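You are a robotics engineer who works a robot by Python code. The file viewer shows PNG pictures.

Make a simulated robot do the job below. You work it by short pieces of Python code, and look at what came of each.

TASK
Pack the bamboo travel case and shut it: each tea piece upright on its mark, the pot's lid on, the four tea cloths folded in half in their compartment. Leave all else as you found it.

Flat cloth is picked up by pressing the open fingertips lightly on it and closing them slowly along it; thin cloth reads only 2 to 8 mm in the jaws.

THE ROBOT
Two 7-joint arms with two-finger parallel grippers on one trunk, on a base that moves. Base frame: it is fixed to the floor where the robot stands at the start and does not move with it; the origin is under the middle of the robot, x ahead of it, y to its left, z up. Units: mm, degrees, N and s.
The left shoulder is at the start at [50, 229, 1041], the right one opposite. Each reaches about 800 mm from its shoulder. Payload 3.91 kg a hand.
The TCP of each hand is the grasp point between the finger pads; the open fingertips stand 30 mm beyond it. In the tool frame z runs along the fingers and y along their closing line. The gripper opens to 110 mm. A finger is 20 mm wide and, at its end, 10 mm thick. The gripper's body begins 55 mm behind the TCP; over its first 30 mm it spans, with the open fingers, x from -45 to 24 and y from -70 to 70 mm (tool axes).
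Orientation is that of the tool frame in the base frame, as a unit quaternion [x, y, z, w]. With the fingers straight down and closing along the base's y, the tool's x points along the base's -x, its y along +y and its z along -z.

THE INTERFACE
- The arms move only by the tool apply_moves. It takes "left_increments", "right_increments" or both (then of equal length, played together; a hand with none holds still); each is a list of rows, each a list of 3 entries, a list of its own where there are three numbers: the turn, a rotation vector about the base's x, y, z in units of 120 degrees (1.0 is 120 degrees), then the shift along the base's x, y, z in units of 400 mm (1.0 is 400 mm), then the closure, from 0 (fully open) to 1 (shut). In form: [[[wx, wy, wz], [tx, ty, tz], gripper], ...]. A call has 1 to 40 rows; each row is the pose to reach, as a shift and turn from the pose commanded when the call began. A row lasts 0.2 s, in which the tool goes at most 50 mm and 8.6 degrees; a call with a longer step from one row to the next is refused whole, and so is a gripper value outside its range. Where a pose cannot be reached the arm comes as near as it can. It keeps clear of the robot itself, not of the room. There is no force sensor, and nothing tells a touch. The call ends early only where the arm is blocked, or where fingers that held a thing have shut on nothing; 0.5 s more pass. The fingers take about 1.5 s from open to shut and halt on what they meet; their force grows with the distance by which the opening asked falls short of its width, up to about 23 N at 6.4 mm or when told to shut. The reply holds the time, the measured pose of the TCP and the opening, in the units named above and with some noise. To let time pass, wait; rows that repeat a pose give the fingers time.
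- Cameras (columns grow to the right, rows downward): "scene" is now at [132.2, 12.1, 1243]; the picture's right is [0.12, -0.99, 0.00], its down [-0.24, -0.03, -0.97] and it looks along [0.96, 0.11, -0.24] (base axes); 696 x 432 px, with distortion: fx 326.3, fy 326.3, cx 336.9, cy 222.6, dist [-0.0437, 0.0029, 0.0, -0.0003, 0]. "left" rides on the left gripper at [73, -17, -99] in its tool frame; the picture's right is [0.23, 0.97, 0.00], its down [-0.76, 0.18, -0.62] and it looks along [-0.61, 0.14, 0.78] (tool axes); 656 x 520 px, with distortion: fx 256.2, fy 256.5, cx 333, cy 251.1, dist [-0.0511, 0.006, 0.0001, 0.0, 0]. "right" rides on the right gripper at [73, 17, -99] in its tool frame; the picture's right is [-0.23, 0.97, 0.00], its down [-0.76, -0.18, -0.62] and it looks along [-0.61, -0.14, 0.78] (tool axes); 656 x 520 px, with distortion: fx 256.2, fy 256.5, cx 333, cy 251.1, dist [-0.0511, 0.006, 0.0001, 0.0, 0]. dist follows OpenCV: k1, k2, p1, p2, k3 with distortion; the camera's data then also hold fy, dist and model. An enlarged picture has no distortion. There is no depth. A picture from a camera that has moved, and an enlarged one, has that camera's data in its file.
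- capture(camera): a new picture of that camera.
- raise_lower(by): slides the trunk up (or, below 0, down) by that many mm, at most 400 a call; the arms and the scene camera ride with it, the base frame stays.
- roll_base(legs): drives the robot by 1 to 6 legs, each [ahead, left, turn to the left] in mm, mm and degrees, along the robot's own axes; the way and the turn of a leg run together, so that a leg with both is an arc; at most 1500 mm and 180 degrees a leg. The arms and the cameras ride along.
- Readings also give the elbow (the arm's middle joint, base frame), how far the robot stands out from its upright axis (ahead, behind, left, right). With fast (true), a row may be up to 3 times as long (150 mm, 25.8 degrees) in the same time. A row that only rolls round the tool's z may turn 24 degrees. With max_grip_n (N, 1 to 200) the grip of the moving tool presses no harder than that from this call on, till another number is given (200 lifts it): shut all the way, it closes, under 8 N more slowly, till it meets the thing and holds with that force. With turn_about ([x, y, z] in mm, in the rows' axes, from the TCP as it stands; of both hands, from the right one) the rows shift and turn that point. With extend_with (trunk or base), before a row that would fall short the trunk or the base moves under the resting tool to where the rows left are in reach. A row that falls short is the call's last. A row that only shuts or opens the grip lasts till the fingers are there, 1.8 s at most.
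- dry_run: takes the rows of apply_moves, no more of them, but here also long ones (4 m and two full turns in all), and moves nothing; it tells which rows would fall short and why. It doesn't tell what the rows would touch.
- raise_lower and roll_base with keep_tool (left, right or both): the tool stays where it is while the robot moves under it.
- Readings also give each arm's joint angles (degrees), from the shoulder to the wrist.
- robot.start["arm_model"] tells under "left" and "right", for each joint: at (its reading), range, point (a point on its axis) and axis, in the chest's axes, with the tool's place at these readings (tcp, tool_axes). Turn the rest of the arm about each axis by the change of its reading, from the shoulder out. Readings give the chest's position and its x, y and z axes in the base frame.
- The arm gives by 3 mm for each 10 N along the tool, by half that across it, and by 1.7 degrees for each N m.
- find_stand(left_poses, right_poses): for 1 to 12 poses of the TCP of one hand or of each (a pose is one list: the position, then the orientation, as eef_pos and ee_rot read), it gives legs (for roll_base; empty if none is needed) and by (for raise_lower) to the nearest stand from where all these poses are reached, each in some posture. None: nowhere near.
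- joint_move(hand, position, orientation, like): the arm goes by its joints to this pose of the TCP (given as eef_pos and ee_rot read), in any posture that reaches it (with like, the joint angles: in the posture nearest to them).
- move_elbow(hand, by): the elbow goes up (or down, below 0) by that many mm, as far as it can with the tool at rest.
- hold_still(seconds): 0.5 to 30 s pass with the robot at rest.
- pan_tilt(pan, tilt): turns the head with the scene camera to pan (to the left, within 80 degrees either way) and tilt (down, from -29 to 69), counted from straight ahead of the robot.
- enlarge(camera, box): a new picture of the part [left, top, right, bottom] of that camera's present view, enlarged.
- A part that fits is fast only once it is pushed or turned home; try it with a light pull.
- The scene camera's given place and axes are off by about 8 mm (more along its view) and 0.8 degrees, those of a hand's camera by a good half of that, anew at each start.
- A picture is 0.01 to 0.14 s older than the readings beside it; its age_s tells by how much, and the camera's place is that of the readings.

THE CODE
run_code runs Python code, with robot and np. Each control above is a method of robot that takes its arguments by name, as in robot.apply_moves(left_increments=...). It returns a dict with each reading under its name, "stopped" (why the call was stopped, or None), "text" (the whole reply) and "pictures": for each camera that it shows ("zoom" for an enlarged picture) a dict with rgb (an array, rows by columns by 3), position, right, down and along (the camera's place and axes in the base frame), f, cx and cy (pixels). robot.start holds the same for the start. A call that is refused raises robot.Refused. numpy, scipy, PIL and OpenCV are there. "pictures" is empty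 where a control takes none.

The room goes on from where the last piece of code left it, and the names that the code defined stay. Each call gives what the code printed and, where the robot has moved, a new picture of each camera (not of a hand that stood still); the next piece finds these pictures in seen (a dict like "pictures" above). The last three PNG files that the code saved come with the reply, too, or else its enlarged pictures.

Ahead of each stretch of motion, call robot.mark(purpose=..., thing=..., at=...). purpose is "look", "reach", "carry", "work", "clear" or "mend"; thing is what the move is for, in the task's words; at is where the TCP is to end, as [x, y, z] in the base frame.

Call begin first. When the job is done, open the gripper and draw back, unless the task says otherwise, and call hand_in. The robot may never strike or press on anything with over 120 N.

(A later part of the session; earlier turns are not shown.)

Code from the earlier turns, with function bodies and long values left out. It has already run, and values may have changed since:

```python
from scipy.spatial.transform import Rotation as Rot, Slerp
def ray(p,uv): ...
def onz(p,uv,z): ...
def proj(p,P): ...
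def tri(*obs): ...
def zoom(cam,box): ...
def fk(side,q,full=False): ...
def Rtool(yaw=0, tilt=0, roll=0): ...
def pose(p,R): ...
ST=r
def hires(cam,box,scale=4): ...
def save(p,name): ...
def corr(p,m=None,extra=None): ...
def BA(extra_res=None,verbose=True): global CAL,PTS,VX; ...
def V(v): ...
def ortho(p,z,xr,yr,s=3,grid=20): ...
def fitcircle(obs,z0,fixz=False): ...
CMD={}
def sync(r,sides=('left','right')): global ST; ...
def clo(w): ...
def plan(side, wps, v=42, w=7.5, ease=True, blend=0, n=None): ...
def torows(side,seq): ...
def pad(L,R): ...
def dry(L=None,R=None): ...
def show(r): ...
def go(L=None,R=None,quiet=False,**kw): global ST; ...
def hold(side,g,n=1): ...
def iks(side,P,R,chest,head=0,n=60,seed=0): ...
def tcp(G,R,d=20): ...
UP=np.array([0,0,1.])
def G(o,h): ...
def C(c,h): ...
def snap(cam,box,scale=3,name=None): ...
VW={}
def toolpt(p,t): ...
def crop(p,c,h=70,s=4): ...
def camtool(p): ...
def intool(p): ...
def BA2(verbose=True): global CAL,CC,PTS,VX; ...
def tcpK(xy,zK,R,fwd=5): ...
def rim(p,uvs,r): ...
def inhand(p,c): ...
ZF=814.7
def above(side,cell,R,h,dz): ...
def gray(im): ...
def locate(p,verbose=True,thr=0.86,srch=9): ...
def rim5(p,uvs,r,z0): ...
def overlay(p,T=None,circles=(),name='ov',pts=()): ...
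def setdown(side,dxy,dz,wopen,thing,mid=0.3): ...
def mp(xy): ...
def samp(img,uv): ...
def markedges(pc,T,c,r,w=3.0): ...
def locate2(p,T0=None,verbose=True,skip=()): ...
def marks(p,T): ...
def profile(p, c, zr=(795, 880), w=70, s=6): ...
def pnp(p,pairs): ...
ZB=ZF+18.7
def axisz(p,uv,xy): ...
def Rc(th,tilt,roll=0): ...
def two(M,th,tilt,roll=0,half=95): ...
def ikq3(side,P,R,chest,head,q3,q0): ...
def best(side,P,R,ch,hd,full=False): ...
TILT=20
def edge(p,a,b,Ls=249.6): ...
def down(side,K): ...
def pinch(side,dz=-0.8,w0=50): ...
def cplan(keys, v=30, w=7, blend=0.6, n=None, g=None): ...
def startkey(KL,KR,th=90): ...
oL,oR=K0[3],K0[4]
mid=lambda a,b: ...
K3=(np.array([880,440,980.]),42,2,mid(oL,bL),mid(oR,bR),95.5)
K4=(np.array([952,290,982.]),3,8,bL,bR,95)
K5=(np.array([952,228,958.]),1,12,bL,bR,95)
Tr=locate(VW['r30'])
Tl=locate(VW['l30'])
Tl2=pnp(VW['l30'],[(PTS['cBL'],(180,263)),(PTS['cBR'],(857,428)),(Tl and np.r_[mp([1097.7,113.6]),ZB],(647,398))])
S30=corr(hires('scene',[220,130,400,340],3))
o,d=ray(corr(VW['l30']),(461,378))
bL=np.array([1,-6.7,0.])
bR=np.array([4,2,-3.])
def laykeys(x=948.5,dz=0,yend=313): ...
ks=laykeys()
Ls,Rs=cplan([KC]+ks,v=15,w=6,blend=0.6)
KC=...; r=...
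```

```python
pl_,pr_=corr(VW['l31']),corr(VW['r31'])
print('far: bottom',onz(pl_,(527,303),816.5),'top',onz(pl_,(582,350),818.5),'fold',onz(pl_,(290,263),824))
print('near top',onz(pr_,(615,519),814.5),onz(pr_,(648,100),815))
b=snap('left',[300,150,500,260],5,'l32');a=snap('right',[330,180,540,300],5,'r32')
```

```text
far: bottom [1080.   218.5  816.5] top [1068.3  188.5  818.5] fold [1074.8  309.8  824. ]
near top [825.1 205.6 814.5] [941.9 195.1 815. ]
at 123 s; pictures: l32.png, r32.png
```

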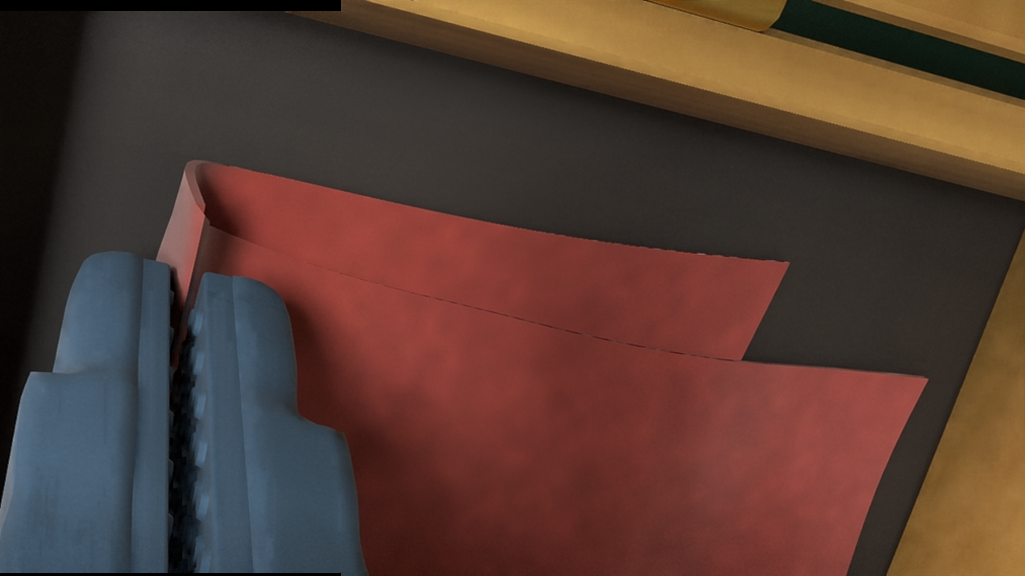

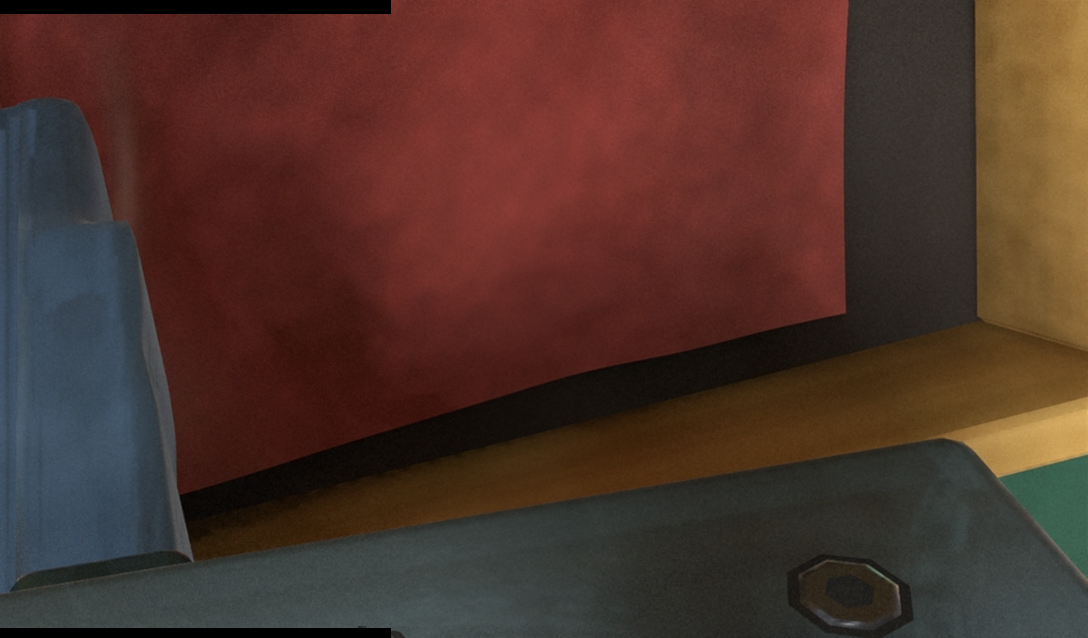

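```python
print('wall inner top L',[onz(pl_,uv,841.3) for uv in [(211,165),(185,320),(163,470)]])
print('wall inner top R',[onz(pr_,uv,838.3) for uv in [(42,15),(115,280),(180,505)]])
print('floor check L',onz(pl_,(208,174),814.7),onz(pl_,(624,283),814.7),'R',onz(pr_,(668,521),811.7))
for s in ('left','right'): print(s,np.array(ST[s+'_eef_pos'])+Rot.from_quat(ST[s+'_ee_rot']).apply([-10,0,30]))
```

```text
wall inner top L [array([1092.7,  338.9,  841.3]), array([1055.8,  338.6,  841.3]), array([1012.8,  337.2,  841.3])]
wall inner top R [array([970.4, 342.2, 838.3]), array([921.1, 342.3, 838.3]), array([866.6, 341.7, 838.3])]
floor check L [1093.   336.4  814.7] [1095.3  178.3  814.7] R [818.8 184.4 811.7]
left [1044.   307.6  824.1]
right [856.9 313.4 819.9]
at 123 s; pictures: none, as the robot has not moved
```

```python
KE=(np.array([948.5,325,821.]),1,1,bL,bR,95)
Ls,Rs=cplan([KC,KE],v=7,w=4)
robot.mark(purpose='work',thing='red tea cloth',at=[float(a) for a in Rs[-1][0]])
r=go(Ls,Rs,quiet=True)
robot.mark(purpose='clear',thing='red tea cloth',at=[float(a) for a in Rs[-1][0]+60*UP])
def release(side):
    p,R=CMD[side];g=clo(13)
    return [(p+[0,-3,1],R,g),(p+[0,-5,4],R,g),(p+[0,-5,14],R,g),(p+[0,-5,35],R,g),(p+[0,-5,60],R,g),(p+[0,-5,75],R,g)]
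r=go(release('left'),release('right'))
a=snap('right',[200,0,560,320],2.5,'r33');b=snap('left',[200,100,560,320],3,'l33')
```

```text
left [1043.7  315.8  927.5] err [ 0.1  0.3 -0.1] [ 0.3  0.1 -0.1] w 12.5 q [99.0, 6.7, -102.7, 64.9, 86.0, -72.5, -119.1] el [795.8, 554.0, 1136.0]
right [856.6 320.6 925.1] err [-0.  -0.3  0.5] [-0.2  0.2 -0.2] w 13.3 q [94.2, 14.2, -91.9, 108.8, -106.1, 90.4, 93.9] el [797.1, 23.0, 1113.9]
t 126.1 chest [440.6, 307.1, 1092.0] stopped None
at 126 s; pictures: scene, right, left, r33.png, l33.png
```

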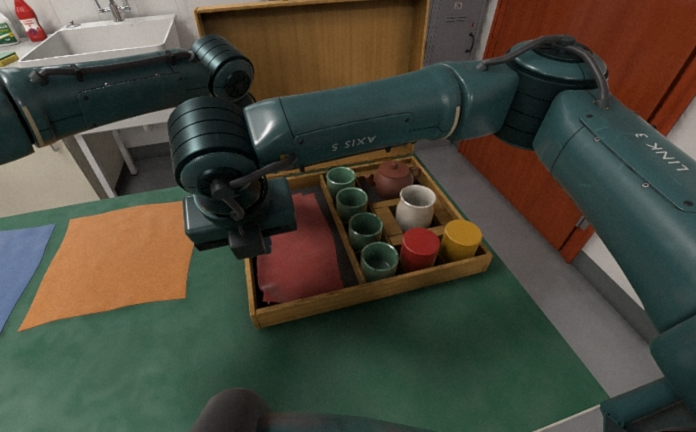

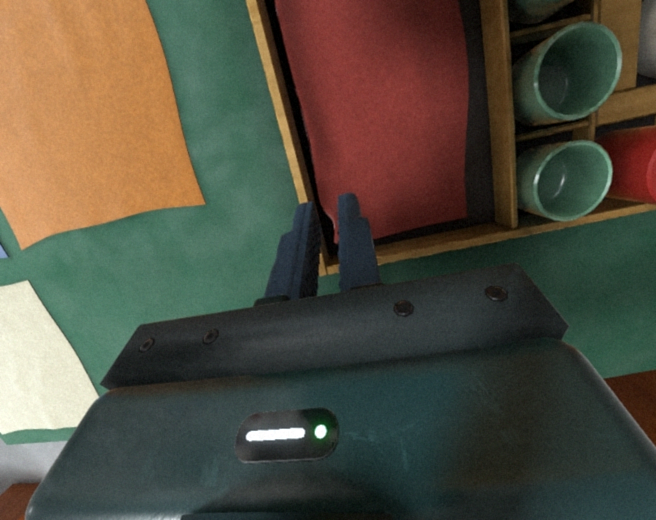

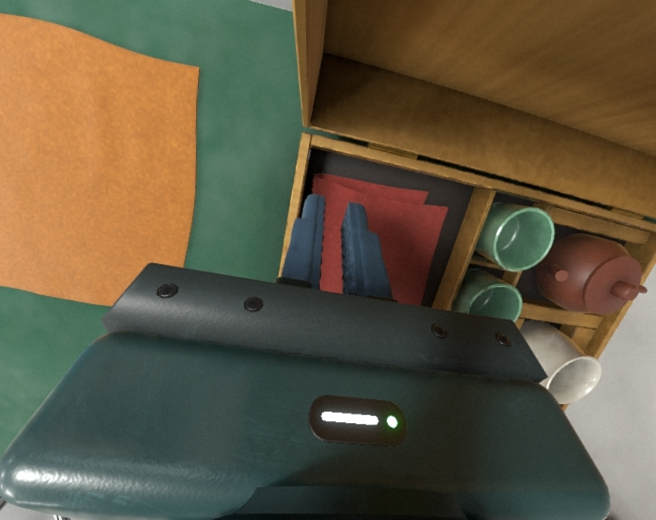

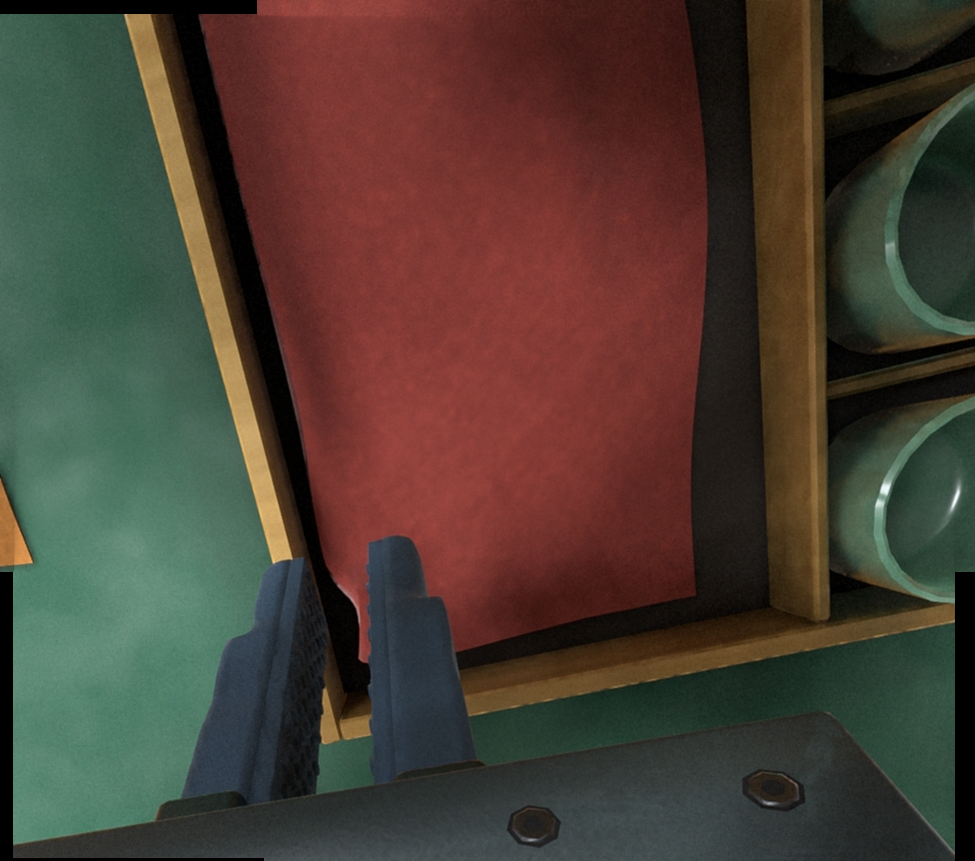

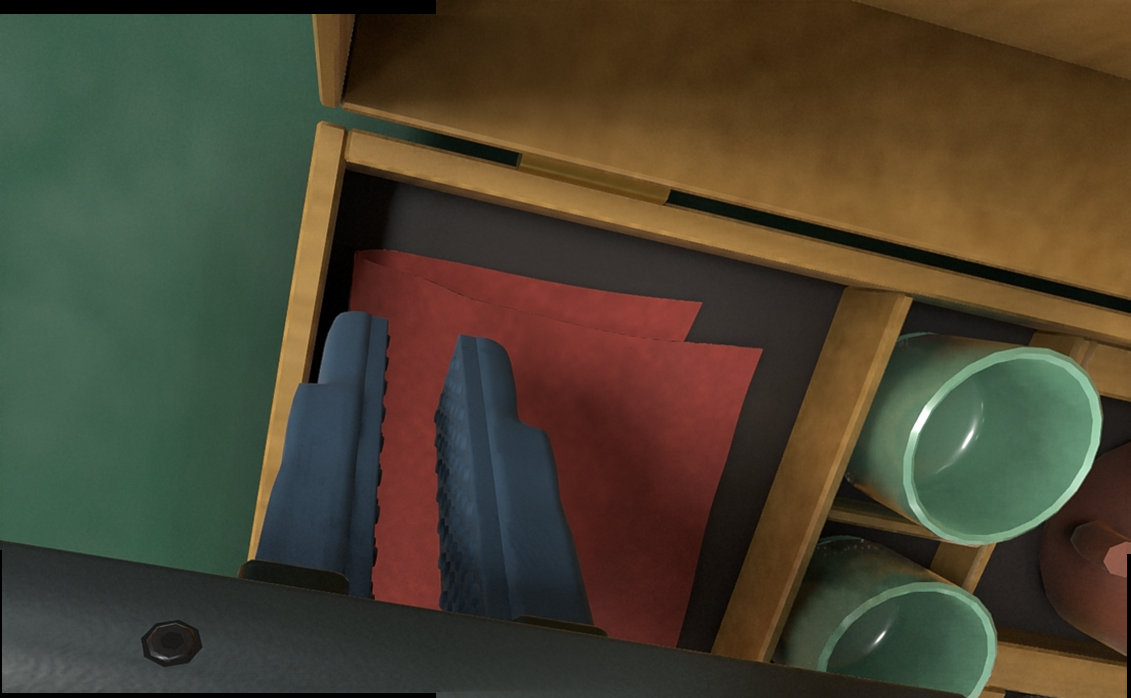

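```python
pl_,pr_=corr(VW['l33']),corr(VW['r33'])
print('far: bottom',onz(pl_,(702,303),816.5),'top',onz(pl_,(762,350),818.5),'fold',onz(pl_,(356,253),820))
print('near top',onz(pr_,(696,596),814.5),'fold',onz(pr_,(360,660),816),onz(pr_,(300,430),816),onz(pr_,(230,130),816))
for ch in [(440,400,1092),(440,430,1092),(440,460,1092)]:
    l,r_,R=two((1008,569,800),90,TILT);print(ch,'L',best('left',l,R,ch,0),'R',best('right',r_,R,ch,0))
l,r_,R=two((1008,569,800),90,TILT);ch=(440,307,1092);print('L',best('left',l,R,ch,0),'R',best('right',r_,R,ch,0))
l,r_,R=two((1008,569,800),0,TILT);ch=(440,307,1092);print('L',best('left',l,R,ch,0),'R',best('right',r_,R,ch,0))
for ch in [(440,340,1092),(440,370,1092),(440,400,1092)]:
    l,r_,R=two((1008,569,800),0,TILT);print(ch,'L',best('left',l,R,ch,0),'R',best('right',r_,R,ch,0))
```

```text
far: bottom [1079.5  222.8  816.5] top [1070.   199.5  818.5] fold [1070.3  330.   820. ]
near top [827.4 209.7 814.5] fold [827.4 330.8 816. ] [910. 334. 816.] [995.  334.9 816. ]
(440, 400, 1092) L (29, [92, 29, -110, 69, 83, -86, -49], [771, 762, 1095]) R (22, [81, -1, -90, 47, -83, 69, -45], [796, 198, 1044])
(440, 430, 1092) L (28, [92, 25, -110, 68, 84, -87, -46], [779, 774, 1095]) R (27, [81, 4, -90, 53, -83, 69, -44], [797, 197, 1044])
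(440, 460, 1092) L (28, [92, 21, -110, 67, 85, -87, -44], [786, 783, 1095]) R (33, [81, 10, -90, 58, -83, 69, -45], [795, 198, 1044])
L (32, [92, 39, -110, 68, 81, -83, -59], [744, 715, 1094]) R None
L (22, [91, 30, -110, 57, 91, -56, -150], [767, 676, 1089]) R None
(440, 340, 1092) L (26, [91, 27, -110, 58, 90, -57, -146], [775, 693, 1089]) R (-9, [77, -32, -90, 40, -122, 80, 75], [737, 290, 1035])
(440, 370, 1092) L (29, [91, 24, -110, 58, 89, -57, -143], [782, 706, 1089]) R (0, [77, -23, -90, 53, -122, 83, 79], [760, 282, 1030])
(440, 400, 1092) L (32, [91, 20, -110, 56, 89, -58, -140], [788, 717, 1089]) R (7, [77, -16, -90, 63, -122, 84, 81], [774, 278, 1027])
at 126 s; pictures: none, as the robot has not moved
```

```python
robot.mark(purpose='reach',thing='orange tea cloth',at=[913,569,830])
r=robot.roll_base(legs=[[0,135,0]]);sync(r);show(r);print(r['robot x, y, heading'])
if not r['stopped']:
    l,r_,R=two((1008,569,800+60),0,TILT,0,96)
    Ls=plan('left',[(l+[2,-6,2],R,clo(40))],v=30);Rs=plan('right',[(r_+[3,2,-3],R,clo(40))],v=30)
    r=dry(Ls+[(l-60*UP,R,clo(40))],Rs+[(r_-60*UP,R,clo(40))])
    if 'every row' in r['text']:
        r=go(Ls,Rs)
        a=snap('right',[90,0,600,330],2,'r34');b=snap('left',[60,30,600,330],2,'l34')
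```

```text
left [1042.7  450.2  927.8] err [0. 0. 0.] [0. 0. 0.] w 12.5 q [99.0, 6.6, -102.6, 64.9, 86.0, -72.5, -119.1] el [796.1, 690.0, 1135.9]
right [855.7 456.4 925. ] err [0. 0. 0.] [0. 0. 0.] w 13.3 q [94.2, 14.2, -91.9, 108.8, -106.1, 90.4, 93.9] el [796.0, 159.2, 1114.1]
t 128.0 chest [439.9, 443.1, 1092.1] stopped None
[438.6, 444.3, 0.5]
every row is in reach
left [1104.7  564.2  893.9] err [-0.4  1.2  0.3] [-0.1  0.1 -0. ] w 38.6 q [93.8, 14.5, -102.8, 53.9, 86.9, -67.3, -138.5] el [793.9, 733.1, 1107.0]
right [914.5 571.7 888.5] err [ 0.4  0.7 -0.1] [-0.2 -0.  -0. ] w 41.3 q [89.5, -7.7, -94.1, 75.4, -109.4, 84.1, 85.2] el [795.0, 276.9, 1088.0]
t 130.3 chest [440.1, 443.6, 1091.8] stopped None
at 130 s; pictures: scene, right, left, r34.png, l34.png
```

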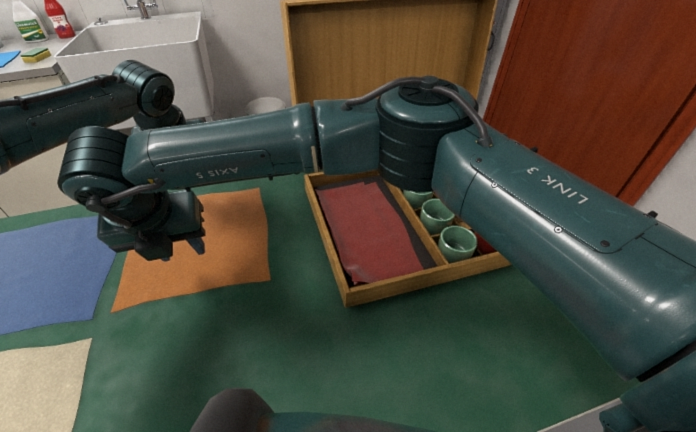

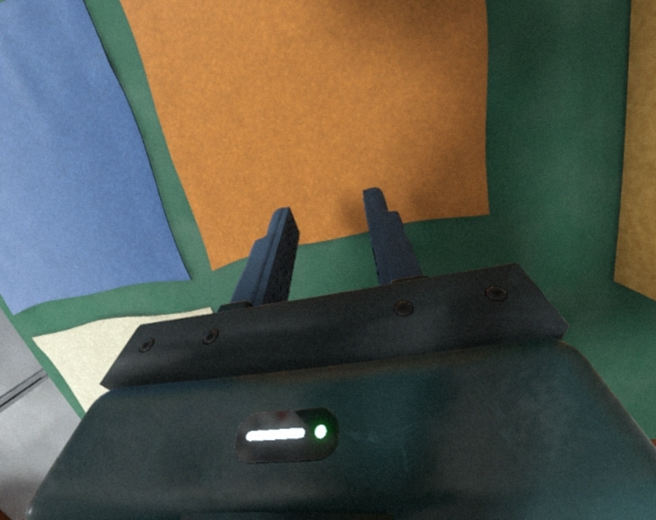

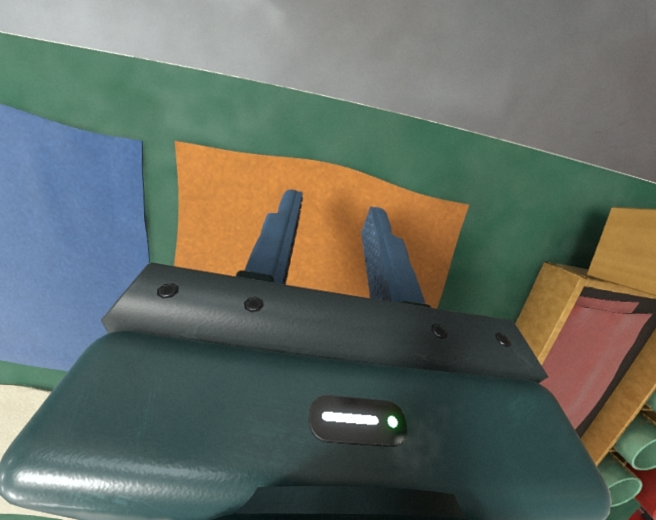

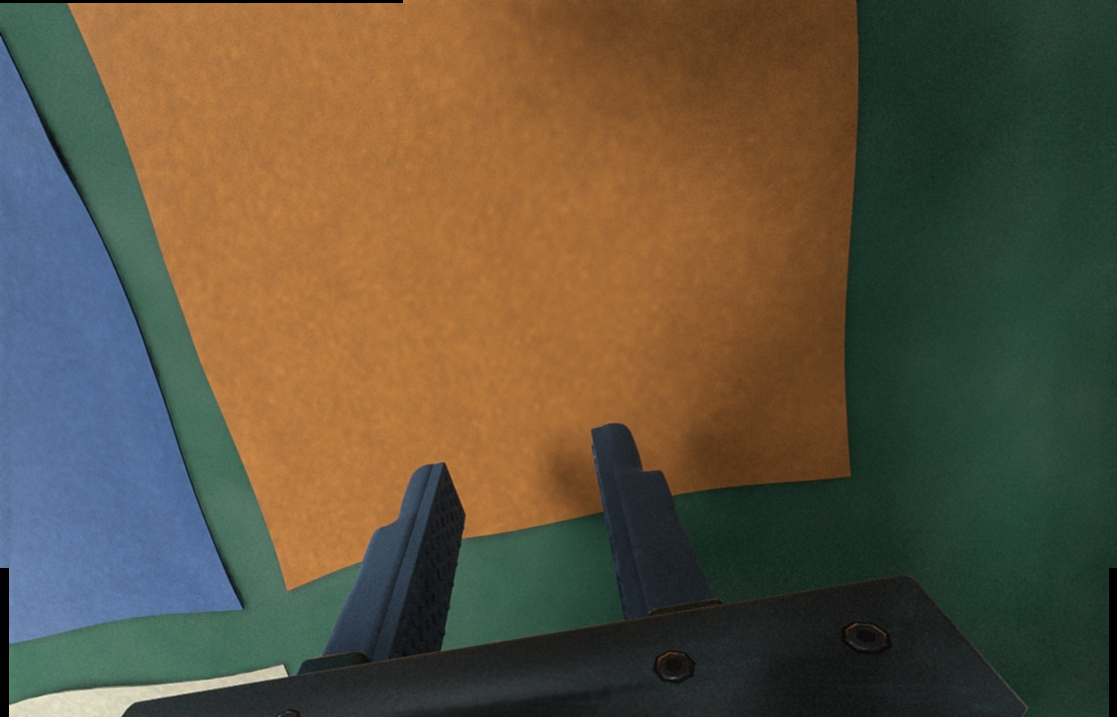

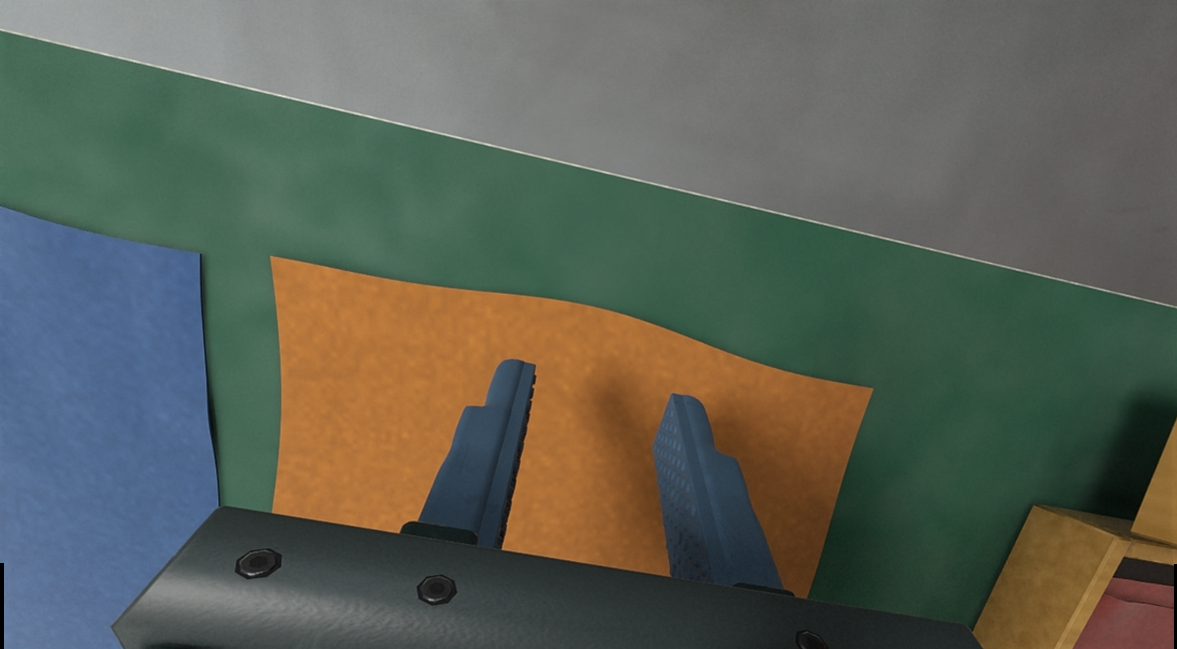

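```python
ra,rb=edge(VW['r34'],(287,591),(851,476))
la,lb=edge(VW['l34'],(271,256),(873,389))
pc=corr(VW['r34']);print([onz(pc,uv,ra[2])[:2] for uv in [(540,526),(245,475),(846,370),(150,220),(858,100)]])
pc=corr(VW['l34']);print([onz(pc,uv,la[2])[:2] for uv in [(590,305),(280,360),(843,485),(273,505)]])
```

```text
right [886.5 702.9 796. ] [888.1 453.3 796. ] mid [887.3 578.1 796. ]
left [1136.2  689.5  799.9] [1136.5  439.9  799.9] mid [1136.4  564.7  799.9]
[array([893.2, 579.3]), array([942.1, 700.8]), array([929. , 453.5]), array([1041.,  698.]), array([1012.2,  446.3])]
[array([1144.4,  569.2]), array([1098.2,  685.6]), array([1091.5,  436.7]), array([1034.8,  687.3])]
at 130 s; pictures: none, as the robot has not moved
```

```python
def press_pinch(KL,KR,th,thing,w0=40):
    Rp=Rc(th,TILT);kk=Rp.apply([-10,0,30])
    robot.mark(purpose='reach',thing=thing,at=[float(a) for a in KR-kk])
    Ls,Rs=pad(plan('left',[(KL-kk+12*UP,Rp,clo(w0))],v=25),plan('right',[(KR-kk+12*UP,Rp,clo(w0))],v=25))
    Ls+=[(KL-kk+h*UP,Rp,clo(w0)) for h in (6,2,0)];Rs+=[(KR-kk+h*UP,Rp,clo(w0)) for h in (6,2,0)]
    r=go(Ls,Rs)
    e={s:r[s+'_eef_pos'][2]-CMD[s][0][2] for s in ('left','right')}
    robot.mark(purpose='work',thing=thing,at=[float(a) for a in KR-kk])
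    seqs={}
    for s in e:
        dz=float(np.clip(e[s]-2.2,-3,1.0));p,R=CMD[s]
        ws=[w0]+list(np.linspace(w0,0,9)[1:])
        seqs[s]=[(p+(dz+0.3*(i%2))*UP,R,clo(w)) for i,w in enumerate(ws)]+[(p+dz*UP,R,1.0)]*2
    r=go(seqs['left'],seqs['right'])
    return CMD['left'][0]+kk,CMD['right'][0]+kk
KL,KR=press_pinch(np.array([1109.5,558,799.9-2.2]),np.array([918.5,573.3,796-2.2]),0,'orange tea cloth')
a=snap('right',[130,30,560,310],2.5,'r35');b=snap('left',[100,60,560,300],2.5,'l35')
```

```text
left [1108.5  558.7  833.7] err [-0.1  0.7  4.4] [-0.2 -0.  -0. ] w 38.2 q [87.1, 11.8, -102.9, 48.8, 83.7, -62.1, -139.0] el [795.8, 718.0, 1071.9]
right [917.5 572.7 828.8] err [-0.1 -0.6  3.4] [-0.1 -0.2 -0. ] w 39.8 q [83.8, -8.9, -98.8, 72.1, -113.9, 78.7, 85.7] el [792.0, 283.0, 1056.1]
t 132.6 chest [438.9, 443.4, 1091.7] stopped None
left [1108.4  557.2  833.4] err [-0.2 -0.8  3.1] [-0.4 -0.  -0.2] w 2.0 q [87.0, 11.8, -102.7, 48.9, 83.6, -62.1, -138.9] el [795.9, 717.9, 1070.9]
right [917.6 574.3 828.7] err [-0.   1.   2.3] [ 0.2 -0.1  0.2] w 2.0 q [83.7, -8.9, -98.6, 72.1, -113.9, 78.4, 85.5] el [792.0, 283.0, 1056.1]
t 136.3 chest [439.3, 443.6, 1091.7] stopped None
at 136 s; pictures: scene, right, left, r35.png, l35.png
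```

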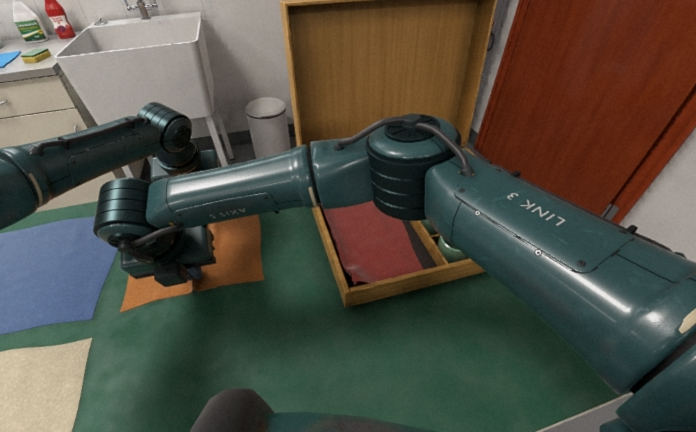

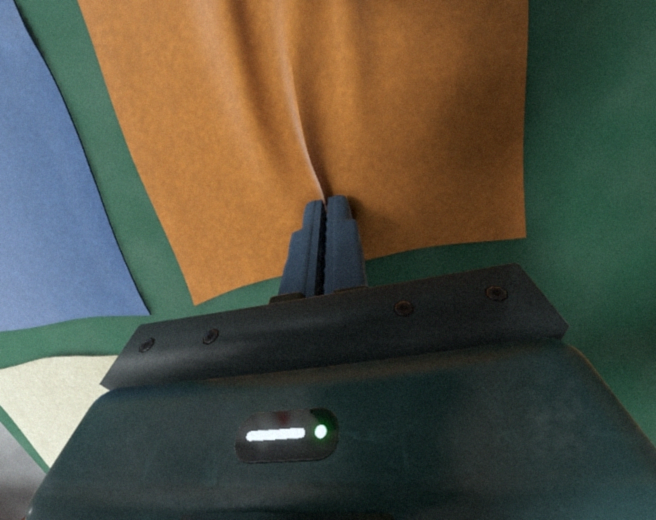

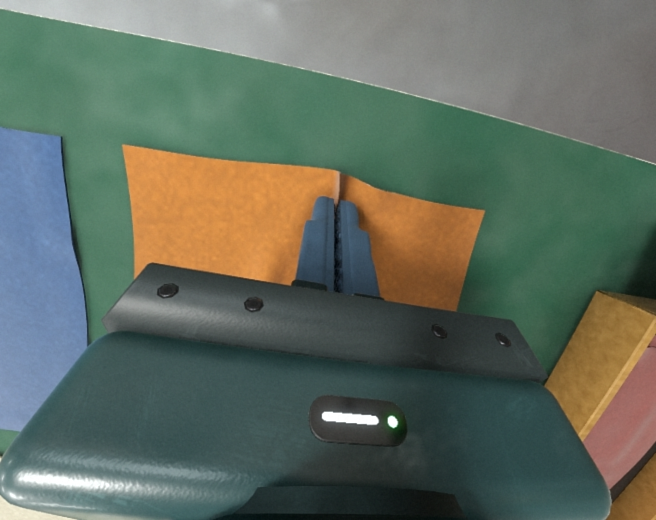

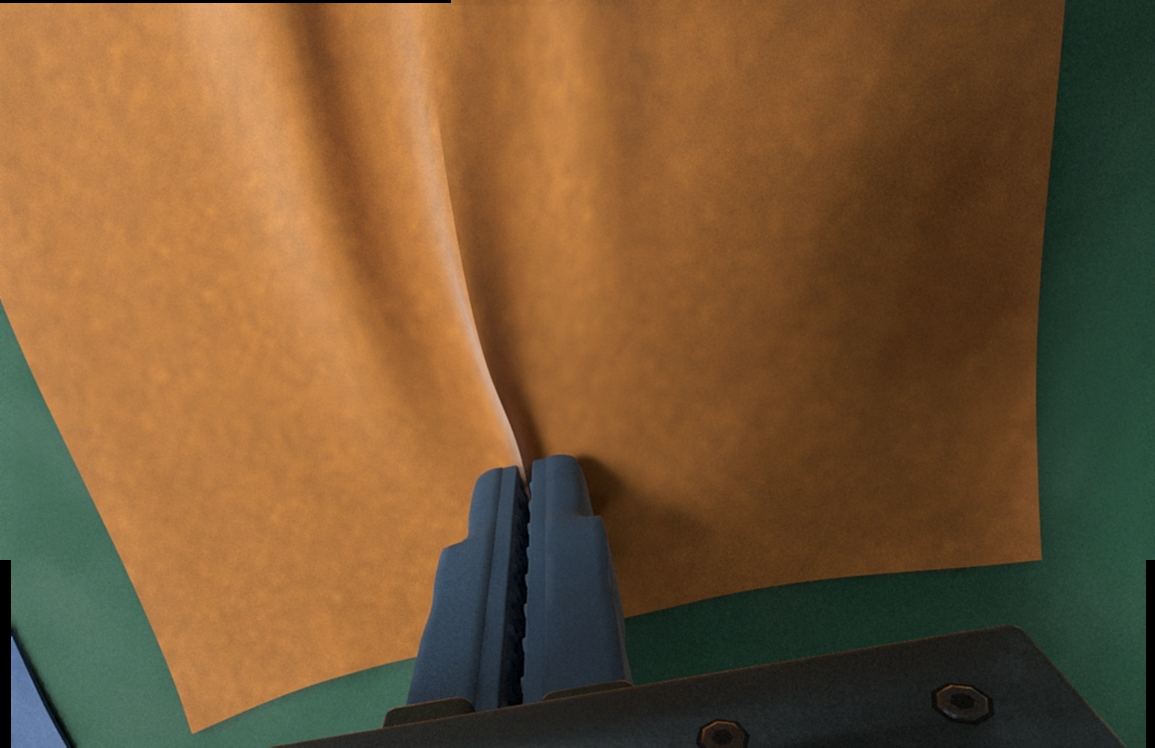

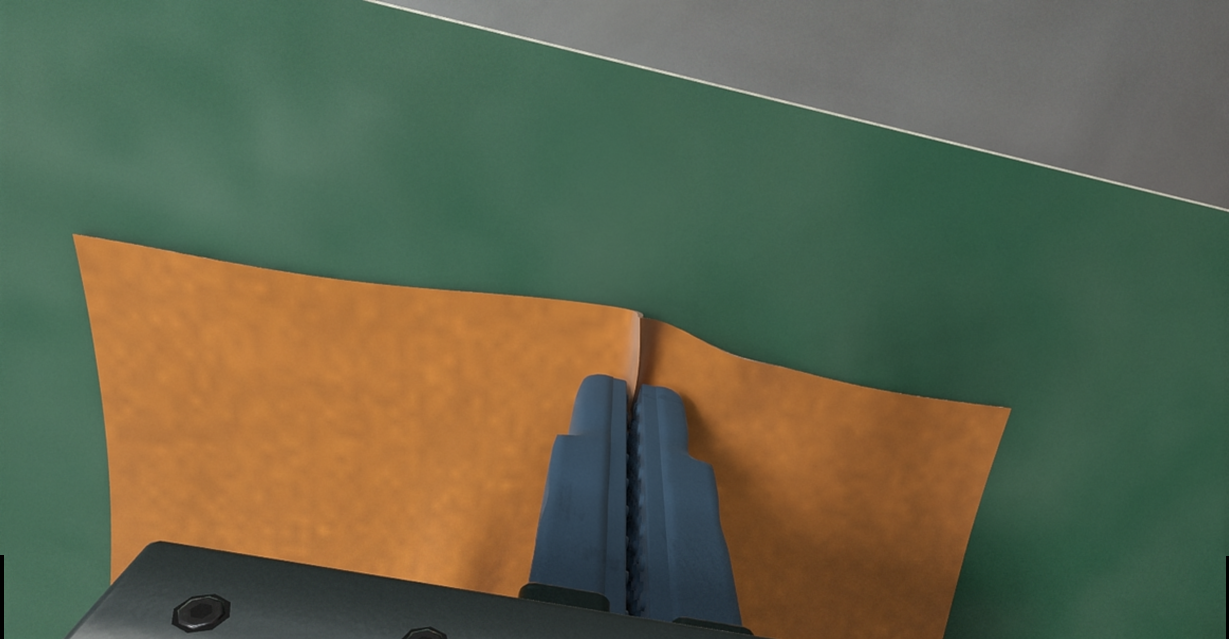

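```python
def Kof(p): return p['tcp'][0]+p['tcp'][1].apply([-10,0,30])
def halves(p,a,b,z):
    pc=corr(p);K=Kof(p);A_,B_=onz(pc,a,z),onz(pc,b,z);y=p['tcp'][1].apply([0,1,0]);print(p['cam'],A_,B_,'K',K,'bottom half',round(abs((A_-K)@y),1),'top half',round(abs((B_-K)@y),1))
halves(VW['r35'],(192,734),(1042,560),796.5);halves(VW['l35'],(73,234),(1011,408),800.5)
```

```text
right [883.2 687.5 796.5] [890.9 464.  796.5] K [918.5 574.4 797.1] bottom half 113.2 top half 110.4
left [1134.3  680.3  800.5] [1140.7  459.6  800.5] K [1109.3  557.   801.8] bottom half 123.4 top half 97.2
at 136 s; pictures: none, as the robot has not moved
```

```python
def keyfrom(th,roll=0,half=96):
    R=Rc(th,TILT,roll);kk=R.apply([-10,0,30]);KL,KR=CMD['left'][0]+kk,CMD['right'][0]+kk
    M=(KL+KR)/2;ax=np.array([np.cos(np.radians(th)),np.sin(np.radians(th)),0]);return (M,th,roll,KL-M-half*ax,KR-M+half*ax,half)
K0=keyfrom(0,0,95.5);oL,oR=K0[3],K0[4]
K1=(K0[0]+[-2,0,55],0,0,oL,oR,95.5);K2=(np.array([965,545,975.]),0,3,oL,oR,95.3)
Ls,Rs=cplan([K0,K1,K2],v=22)
r=dry(Ls,Rs)
if 'every row' in r['text']:
    robot.mark(purpose='carry',thing='orange tea cloth',at=[853,320,856])
    r=go(Ls,Rs)
    r=robot.roll_base(legs=[[0,-136,0]]);sync(r);show(r);print(r['robot x, y, heading'])
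    KC=keyfrom(0,3,95.3)
    K4=(np.array([950,290,984.]),1,8,bL,bR,95);K5=(np.array([948.5,232,964.]),1,12,bL,bR,95)
    Ls,Rs=cplan([KC,K4,K5],v=24,w=6,blend=1.0)
    if not r['stopped'] and min(r['left_gripper_width'],r['right_gripper_width'])>1 and 'every row' in dry(Ls,Rs)['text']:
        r=go(Ls,Rs);KC=K5
        b=hires('scene',[220,130,400,340],3);save(b,'s36')
        a=snap('right',[100,0,560,320],2,'r36');b=snap('left',[100,60,560,320],2,'l36')
```

```text
every row is in reach
left [1058.8  539.9 1008.5] err [-0.6  0.9 -0. ] [ 0.1  0.3 -0.3] w 2.0 q [105.3, 19.2, -98.5, 67.8, 91.8, -77.1, -130.9] el [778.0, 756.9, 1168.9]
right [ 868.8  554.9 1004.9] err [-0.   0.6  0.3] [-0.2 -0.1 -0.2] w 2.0 q [101.0, -5.6, -84.8, 84.6, -99.6, 98.3, 88.6] el [791.0, 265.9, 1153.1]
t 139.0 chest [440.0, 443.7, 1092.9] stopped None
left [1059.3  405.9 1008.4] err [0. 0. 0.] [0. 0. 0.] w 2.0 q [105.3, 19.2, -98.4, 67.8, 91.7, -77.1, -131.0] el [779.0, 623.9, 1169.1]
right [ 869.5  420.9 1004.6] err [0. 0. 0.] [0. 0. 0.] w 2.0 q [101.0, -5.6, -84.9, 84.5, -99.7, 98.2, 88.5] el [792.0, 132.0, 1153.1]
t 141.1 chest [440.5, 309.9, 1092.7] stopped None
[439.5, 307.0, 0.2]
every row is in reach
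left [1043.4  233.2  994.5] err [-0.1 -0.3 -0.4] [-0.  -0.3 -0.1] w 2.0 q [101.7, -2.6, -95.3, 53.7, 91.8, -71.6, -119.6] el [792.8, 506.1, 1153.1]
right [856.9 238.7 991.9] err [ 0.4 -0.2 -0. ] [0.2 0.2 0.3] w 2.0 q [107.5, 24.0, -93.6, 114.2, -94.3, 97.5, 85.3] el [769.9, -25.9, 1178.1]
t 144.0 chest [440.5, 309.7, 1092.1] stopped None
at 144 s; pictures: scene, right, left, s36.png, r36.png, l36.png
```

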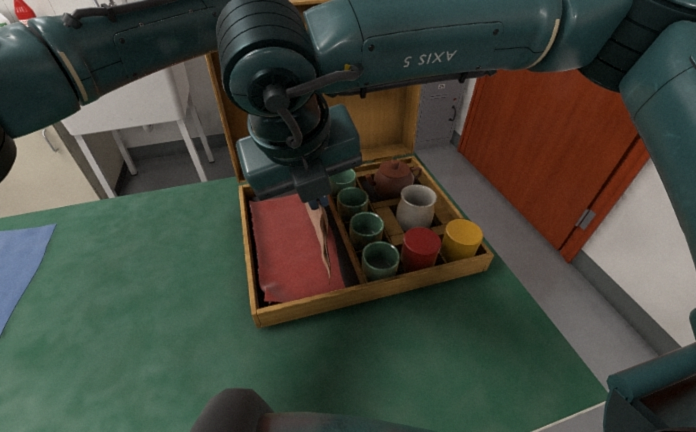

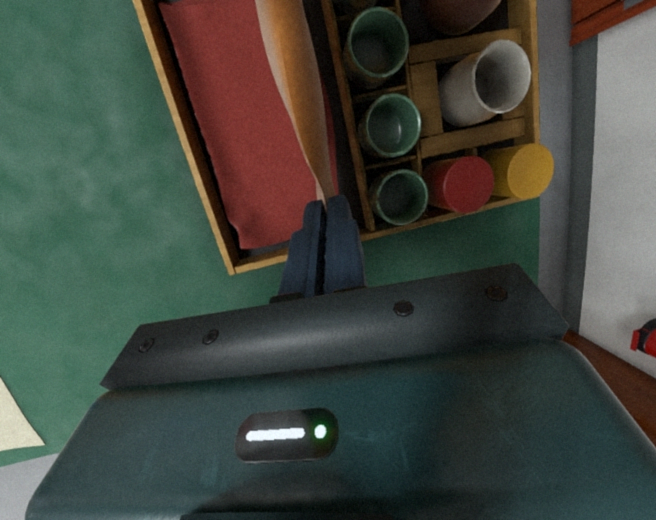

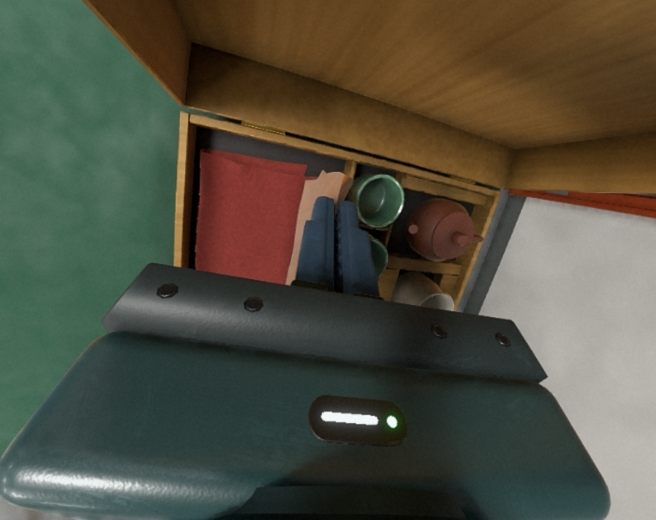

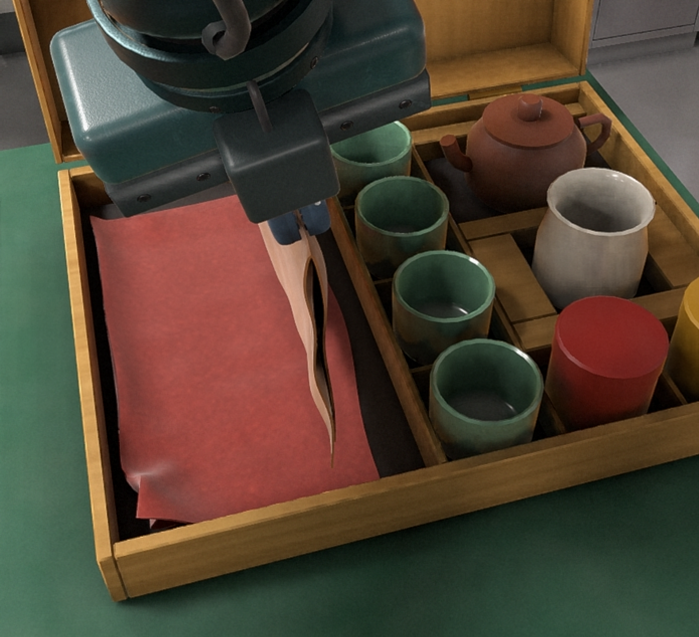

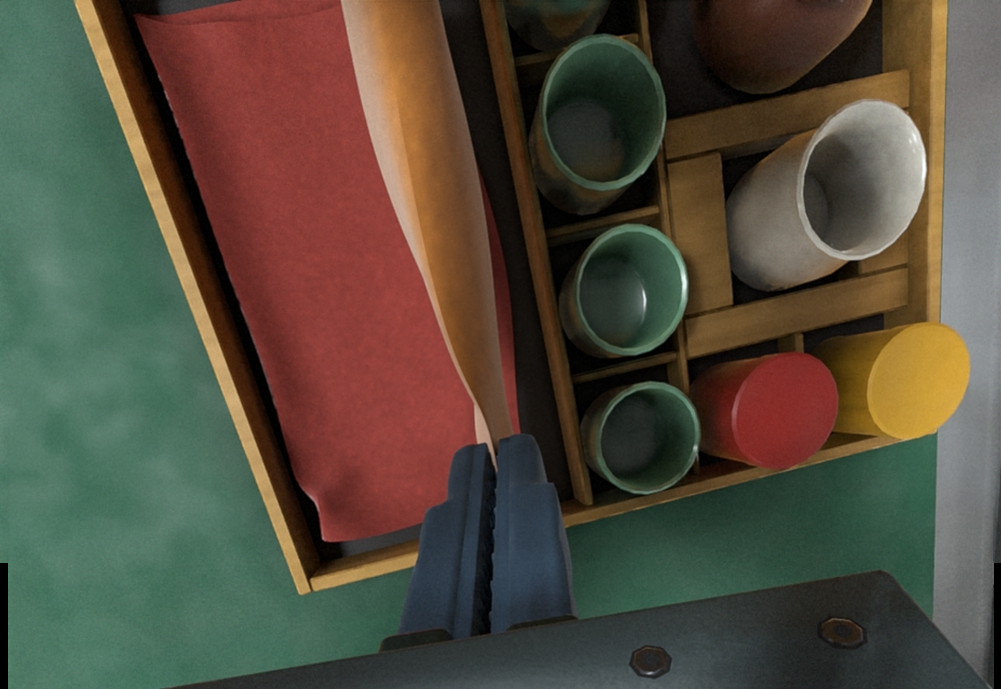

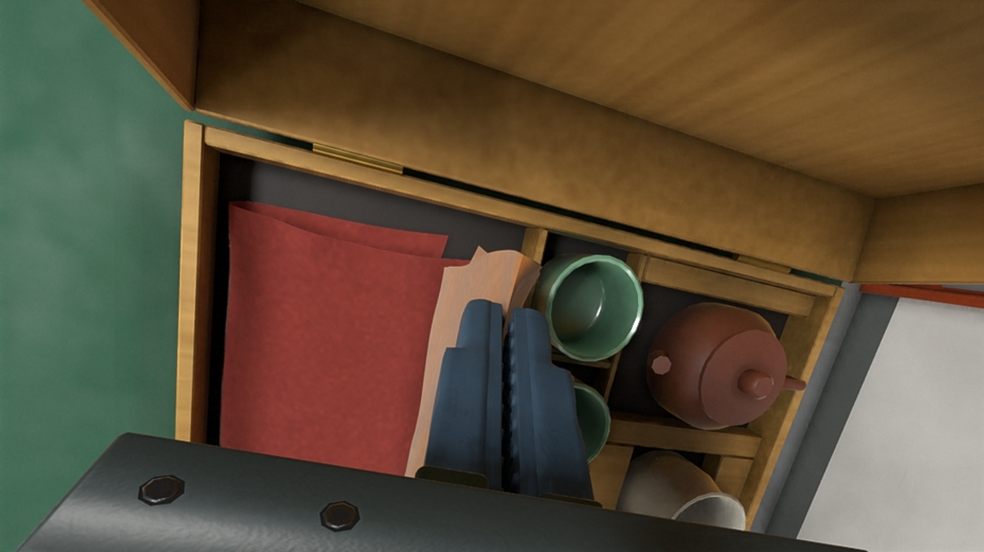

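```python
print('cBL by L',onz(corr(VW['l36']),(185,119),841)-PTS['cBL'],'before',onz(corr(VW['l30']),(180,263),841)-PTS['cBL'])
print('cFL by R',onz(corr(VW['r36']),(299,595),838)-PTS['cFL'],'before',onz(corr(VW['r30']),(288,611),838)-PTS['cFL'])
def laykeys(x=948.5,dz=0,y0=200,yend=324,Lh=129):
    e=Lh-129
    return [(np.array([x,y,z+dz]),1,ro,bL,bR,95) for y,z,ro in [(y0,946+e,13),(y0+1,935+e,13),(y0+38,908+e*.7,12),(274,874,9),(303,843,5),(yend-6,827,2),(yend,821.5,1)]]
ks=laykeys(dz=5)
Ls,Rs=cplan([KC]+ks,v=14,w=6,blend=0.5)
r=dry(Ls,Rs)
```

```text
cBL by L [-0.  -8.   0.2] before [ 0.2 -7.5  0.2]
cFL by R [ 3.2  2.  -3.6] before [ 2.9  1.2 -3.6]
every row is in reach
at 144 s; pictures: scene
```

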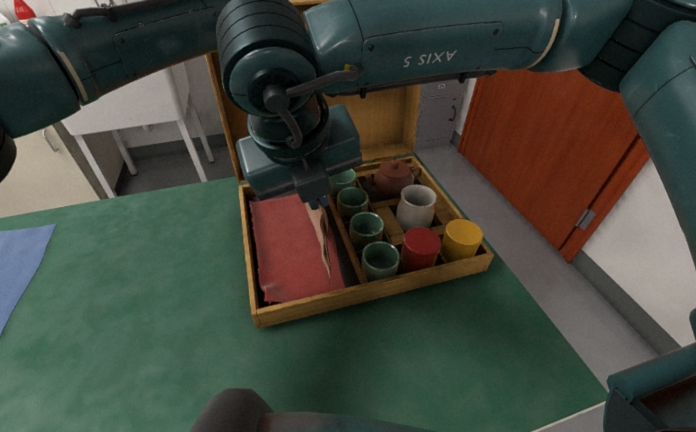

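```python
robot.mark(purpose='carry',thing='orange tea cloth',at=[float(a) for a in Rs[-1][0]])
r=go(Ls,Rs);KC=ks[-1]
a=snap('right',[200,0,560,320],2,'r37');b=snap('left',[200,100,560,320],3,'l37')
```

```text
left [1044.   319.5  857.9] err [ 0.4  0.  -0.2] [-0.   0.2  0.1] w 2.0 q [92.9, 6.0, -107.0, 63.8, 82.6, -65.5, -117.0] el [799.9, 553.0, 1103.9]
right [857.1 324.8 854.4] err [ 0.5 -0.1 -0.7] [-0.  -0.   0.2] w 2.0 q [90.5, 12.8, -101.7, 107.4, -113.2, 81.8, 97.1] el [797.8, 32.0, 1092.0]
t 148.0 chest [440.5, 309.6, 1093.7] stopped None
at 148 s; pictures: scene, right, left, r37.png, l37.png
```

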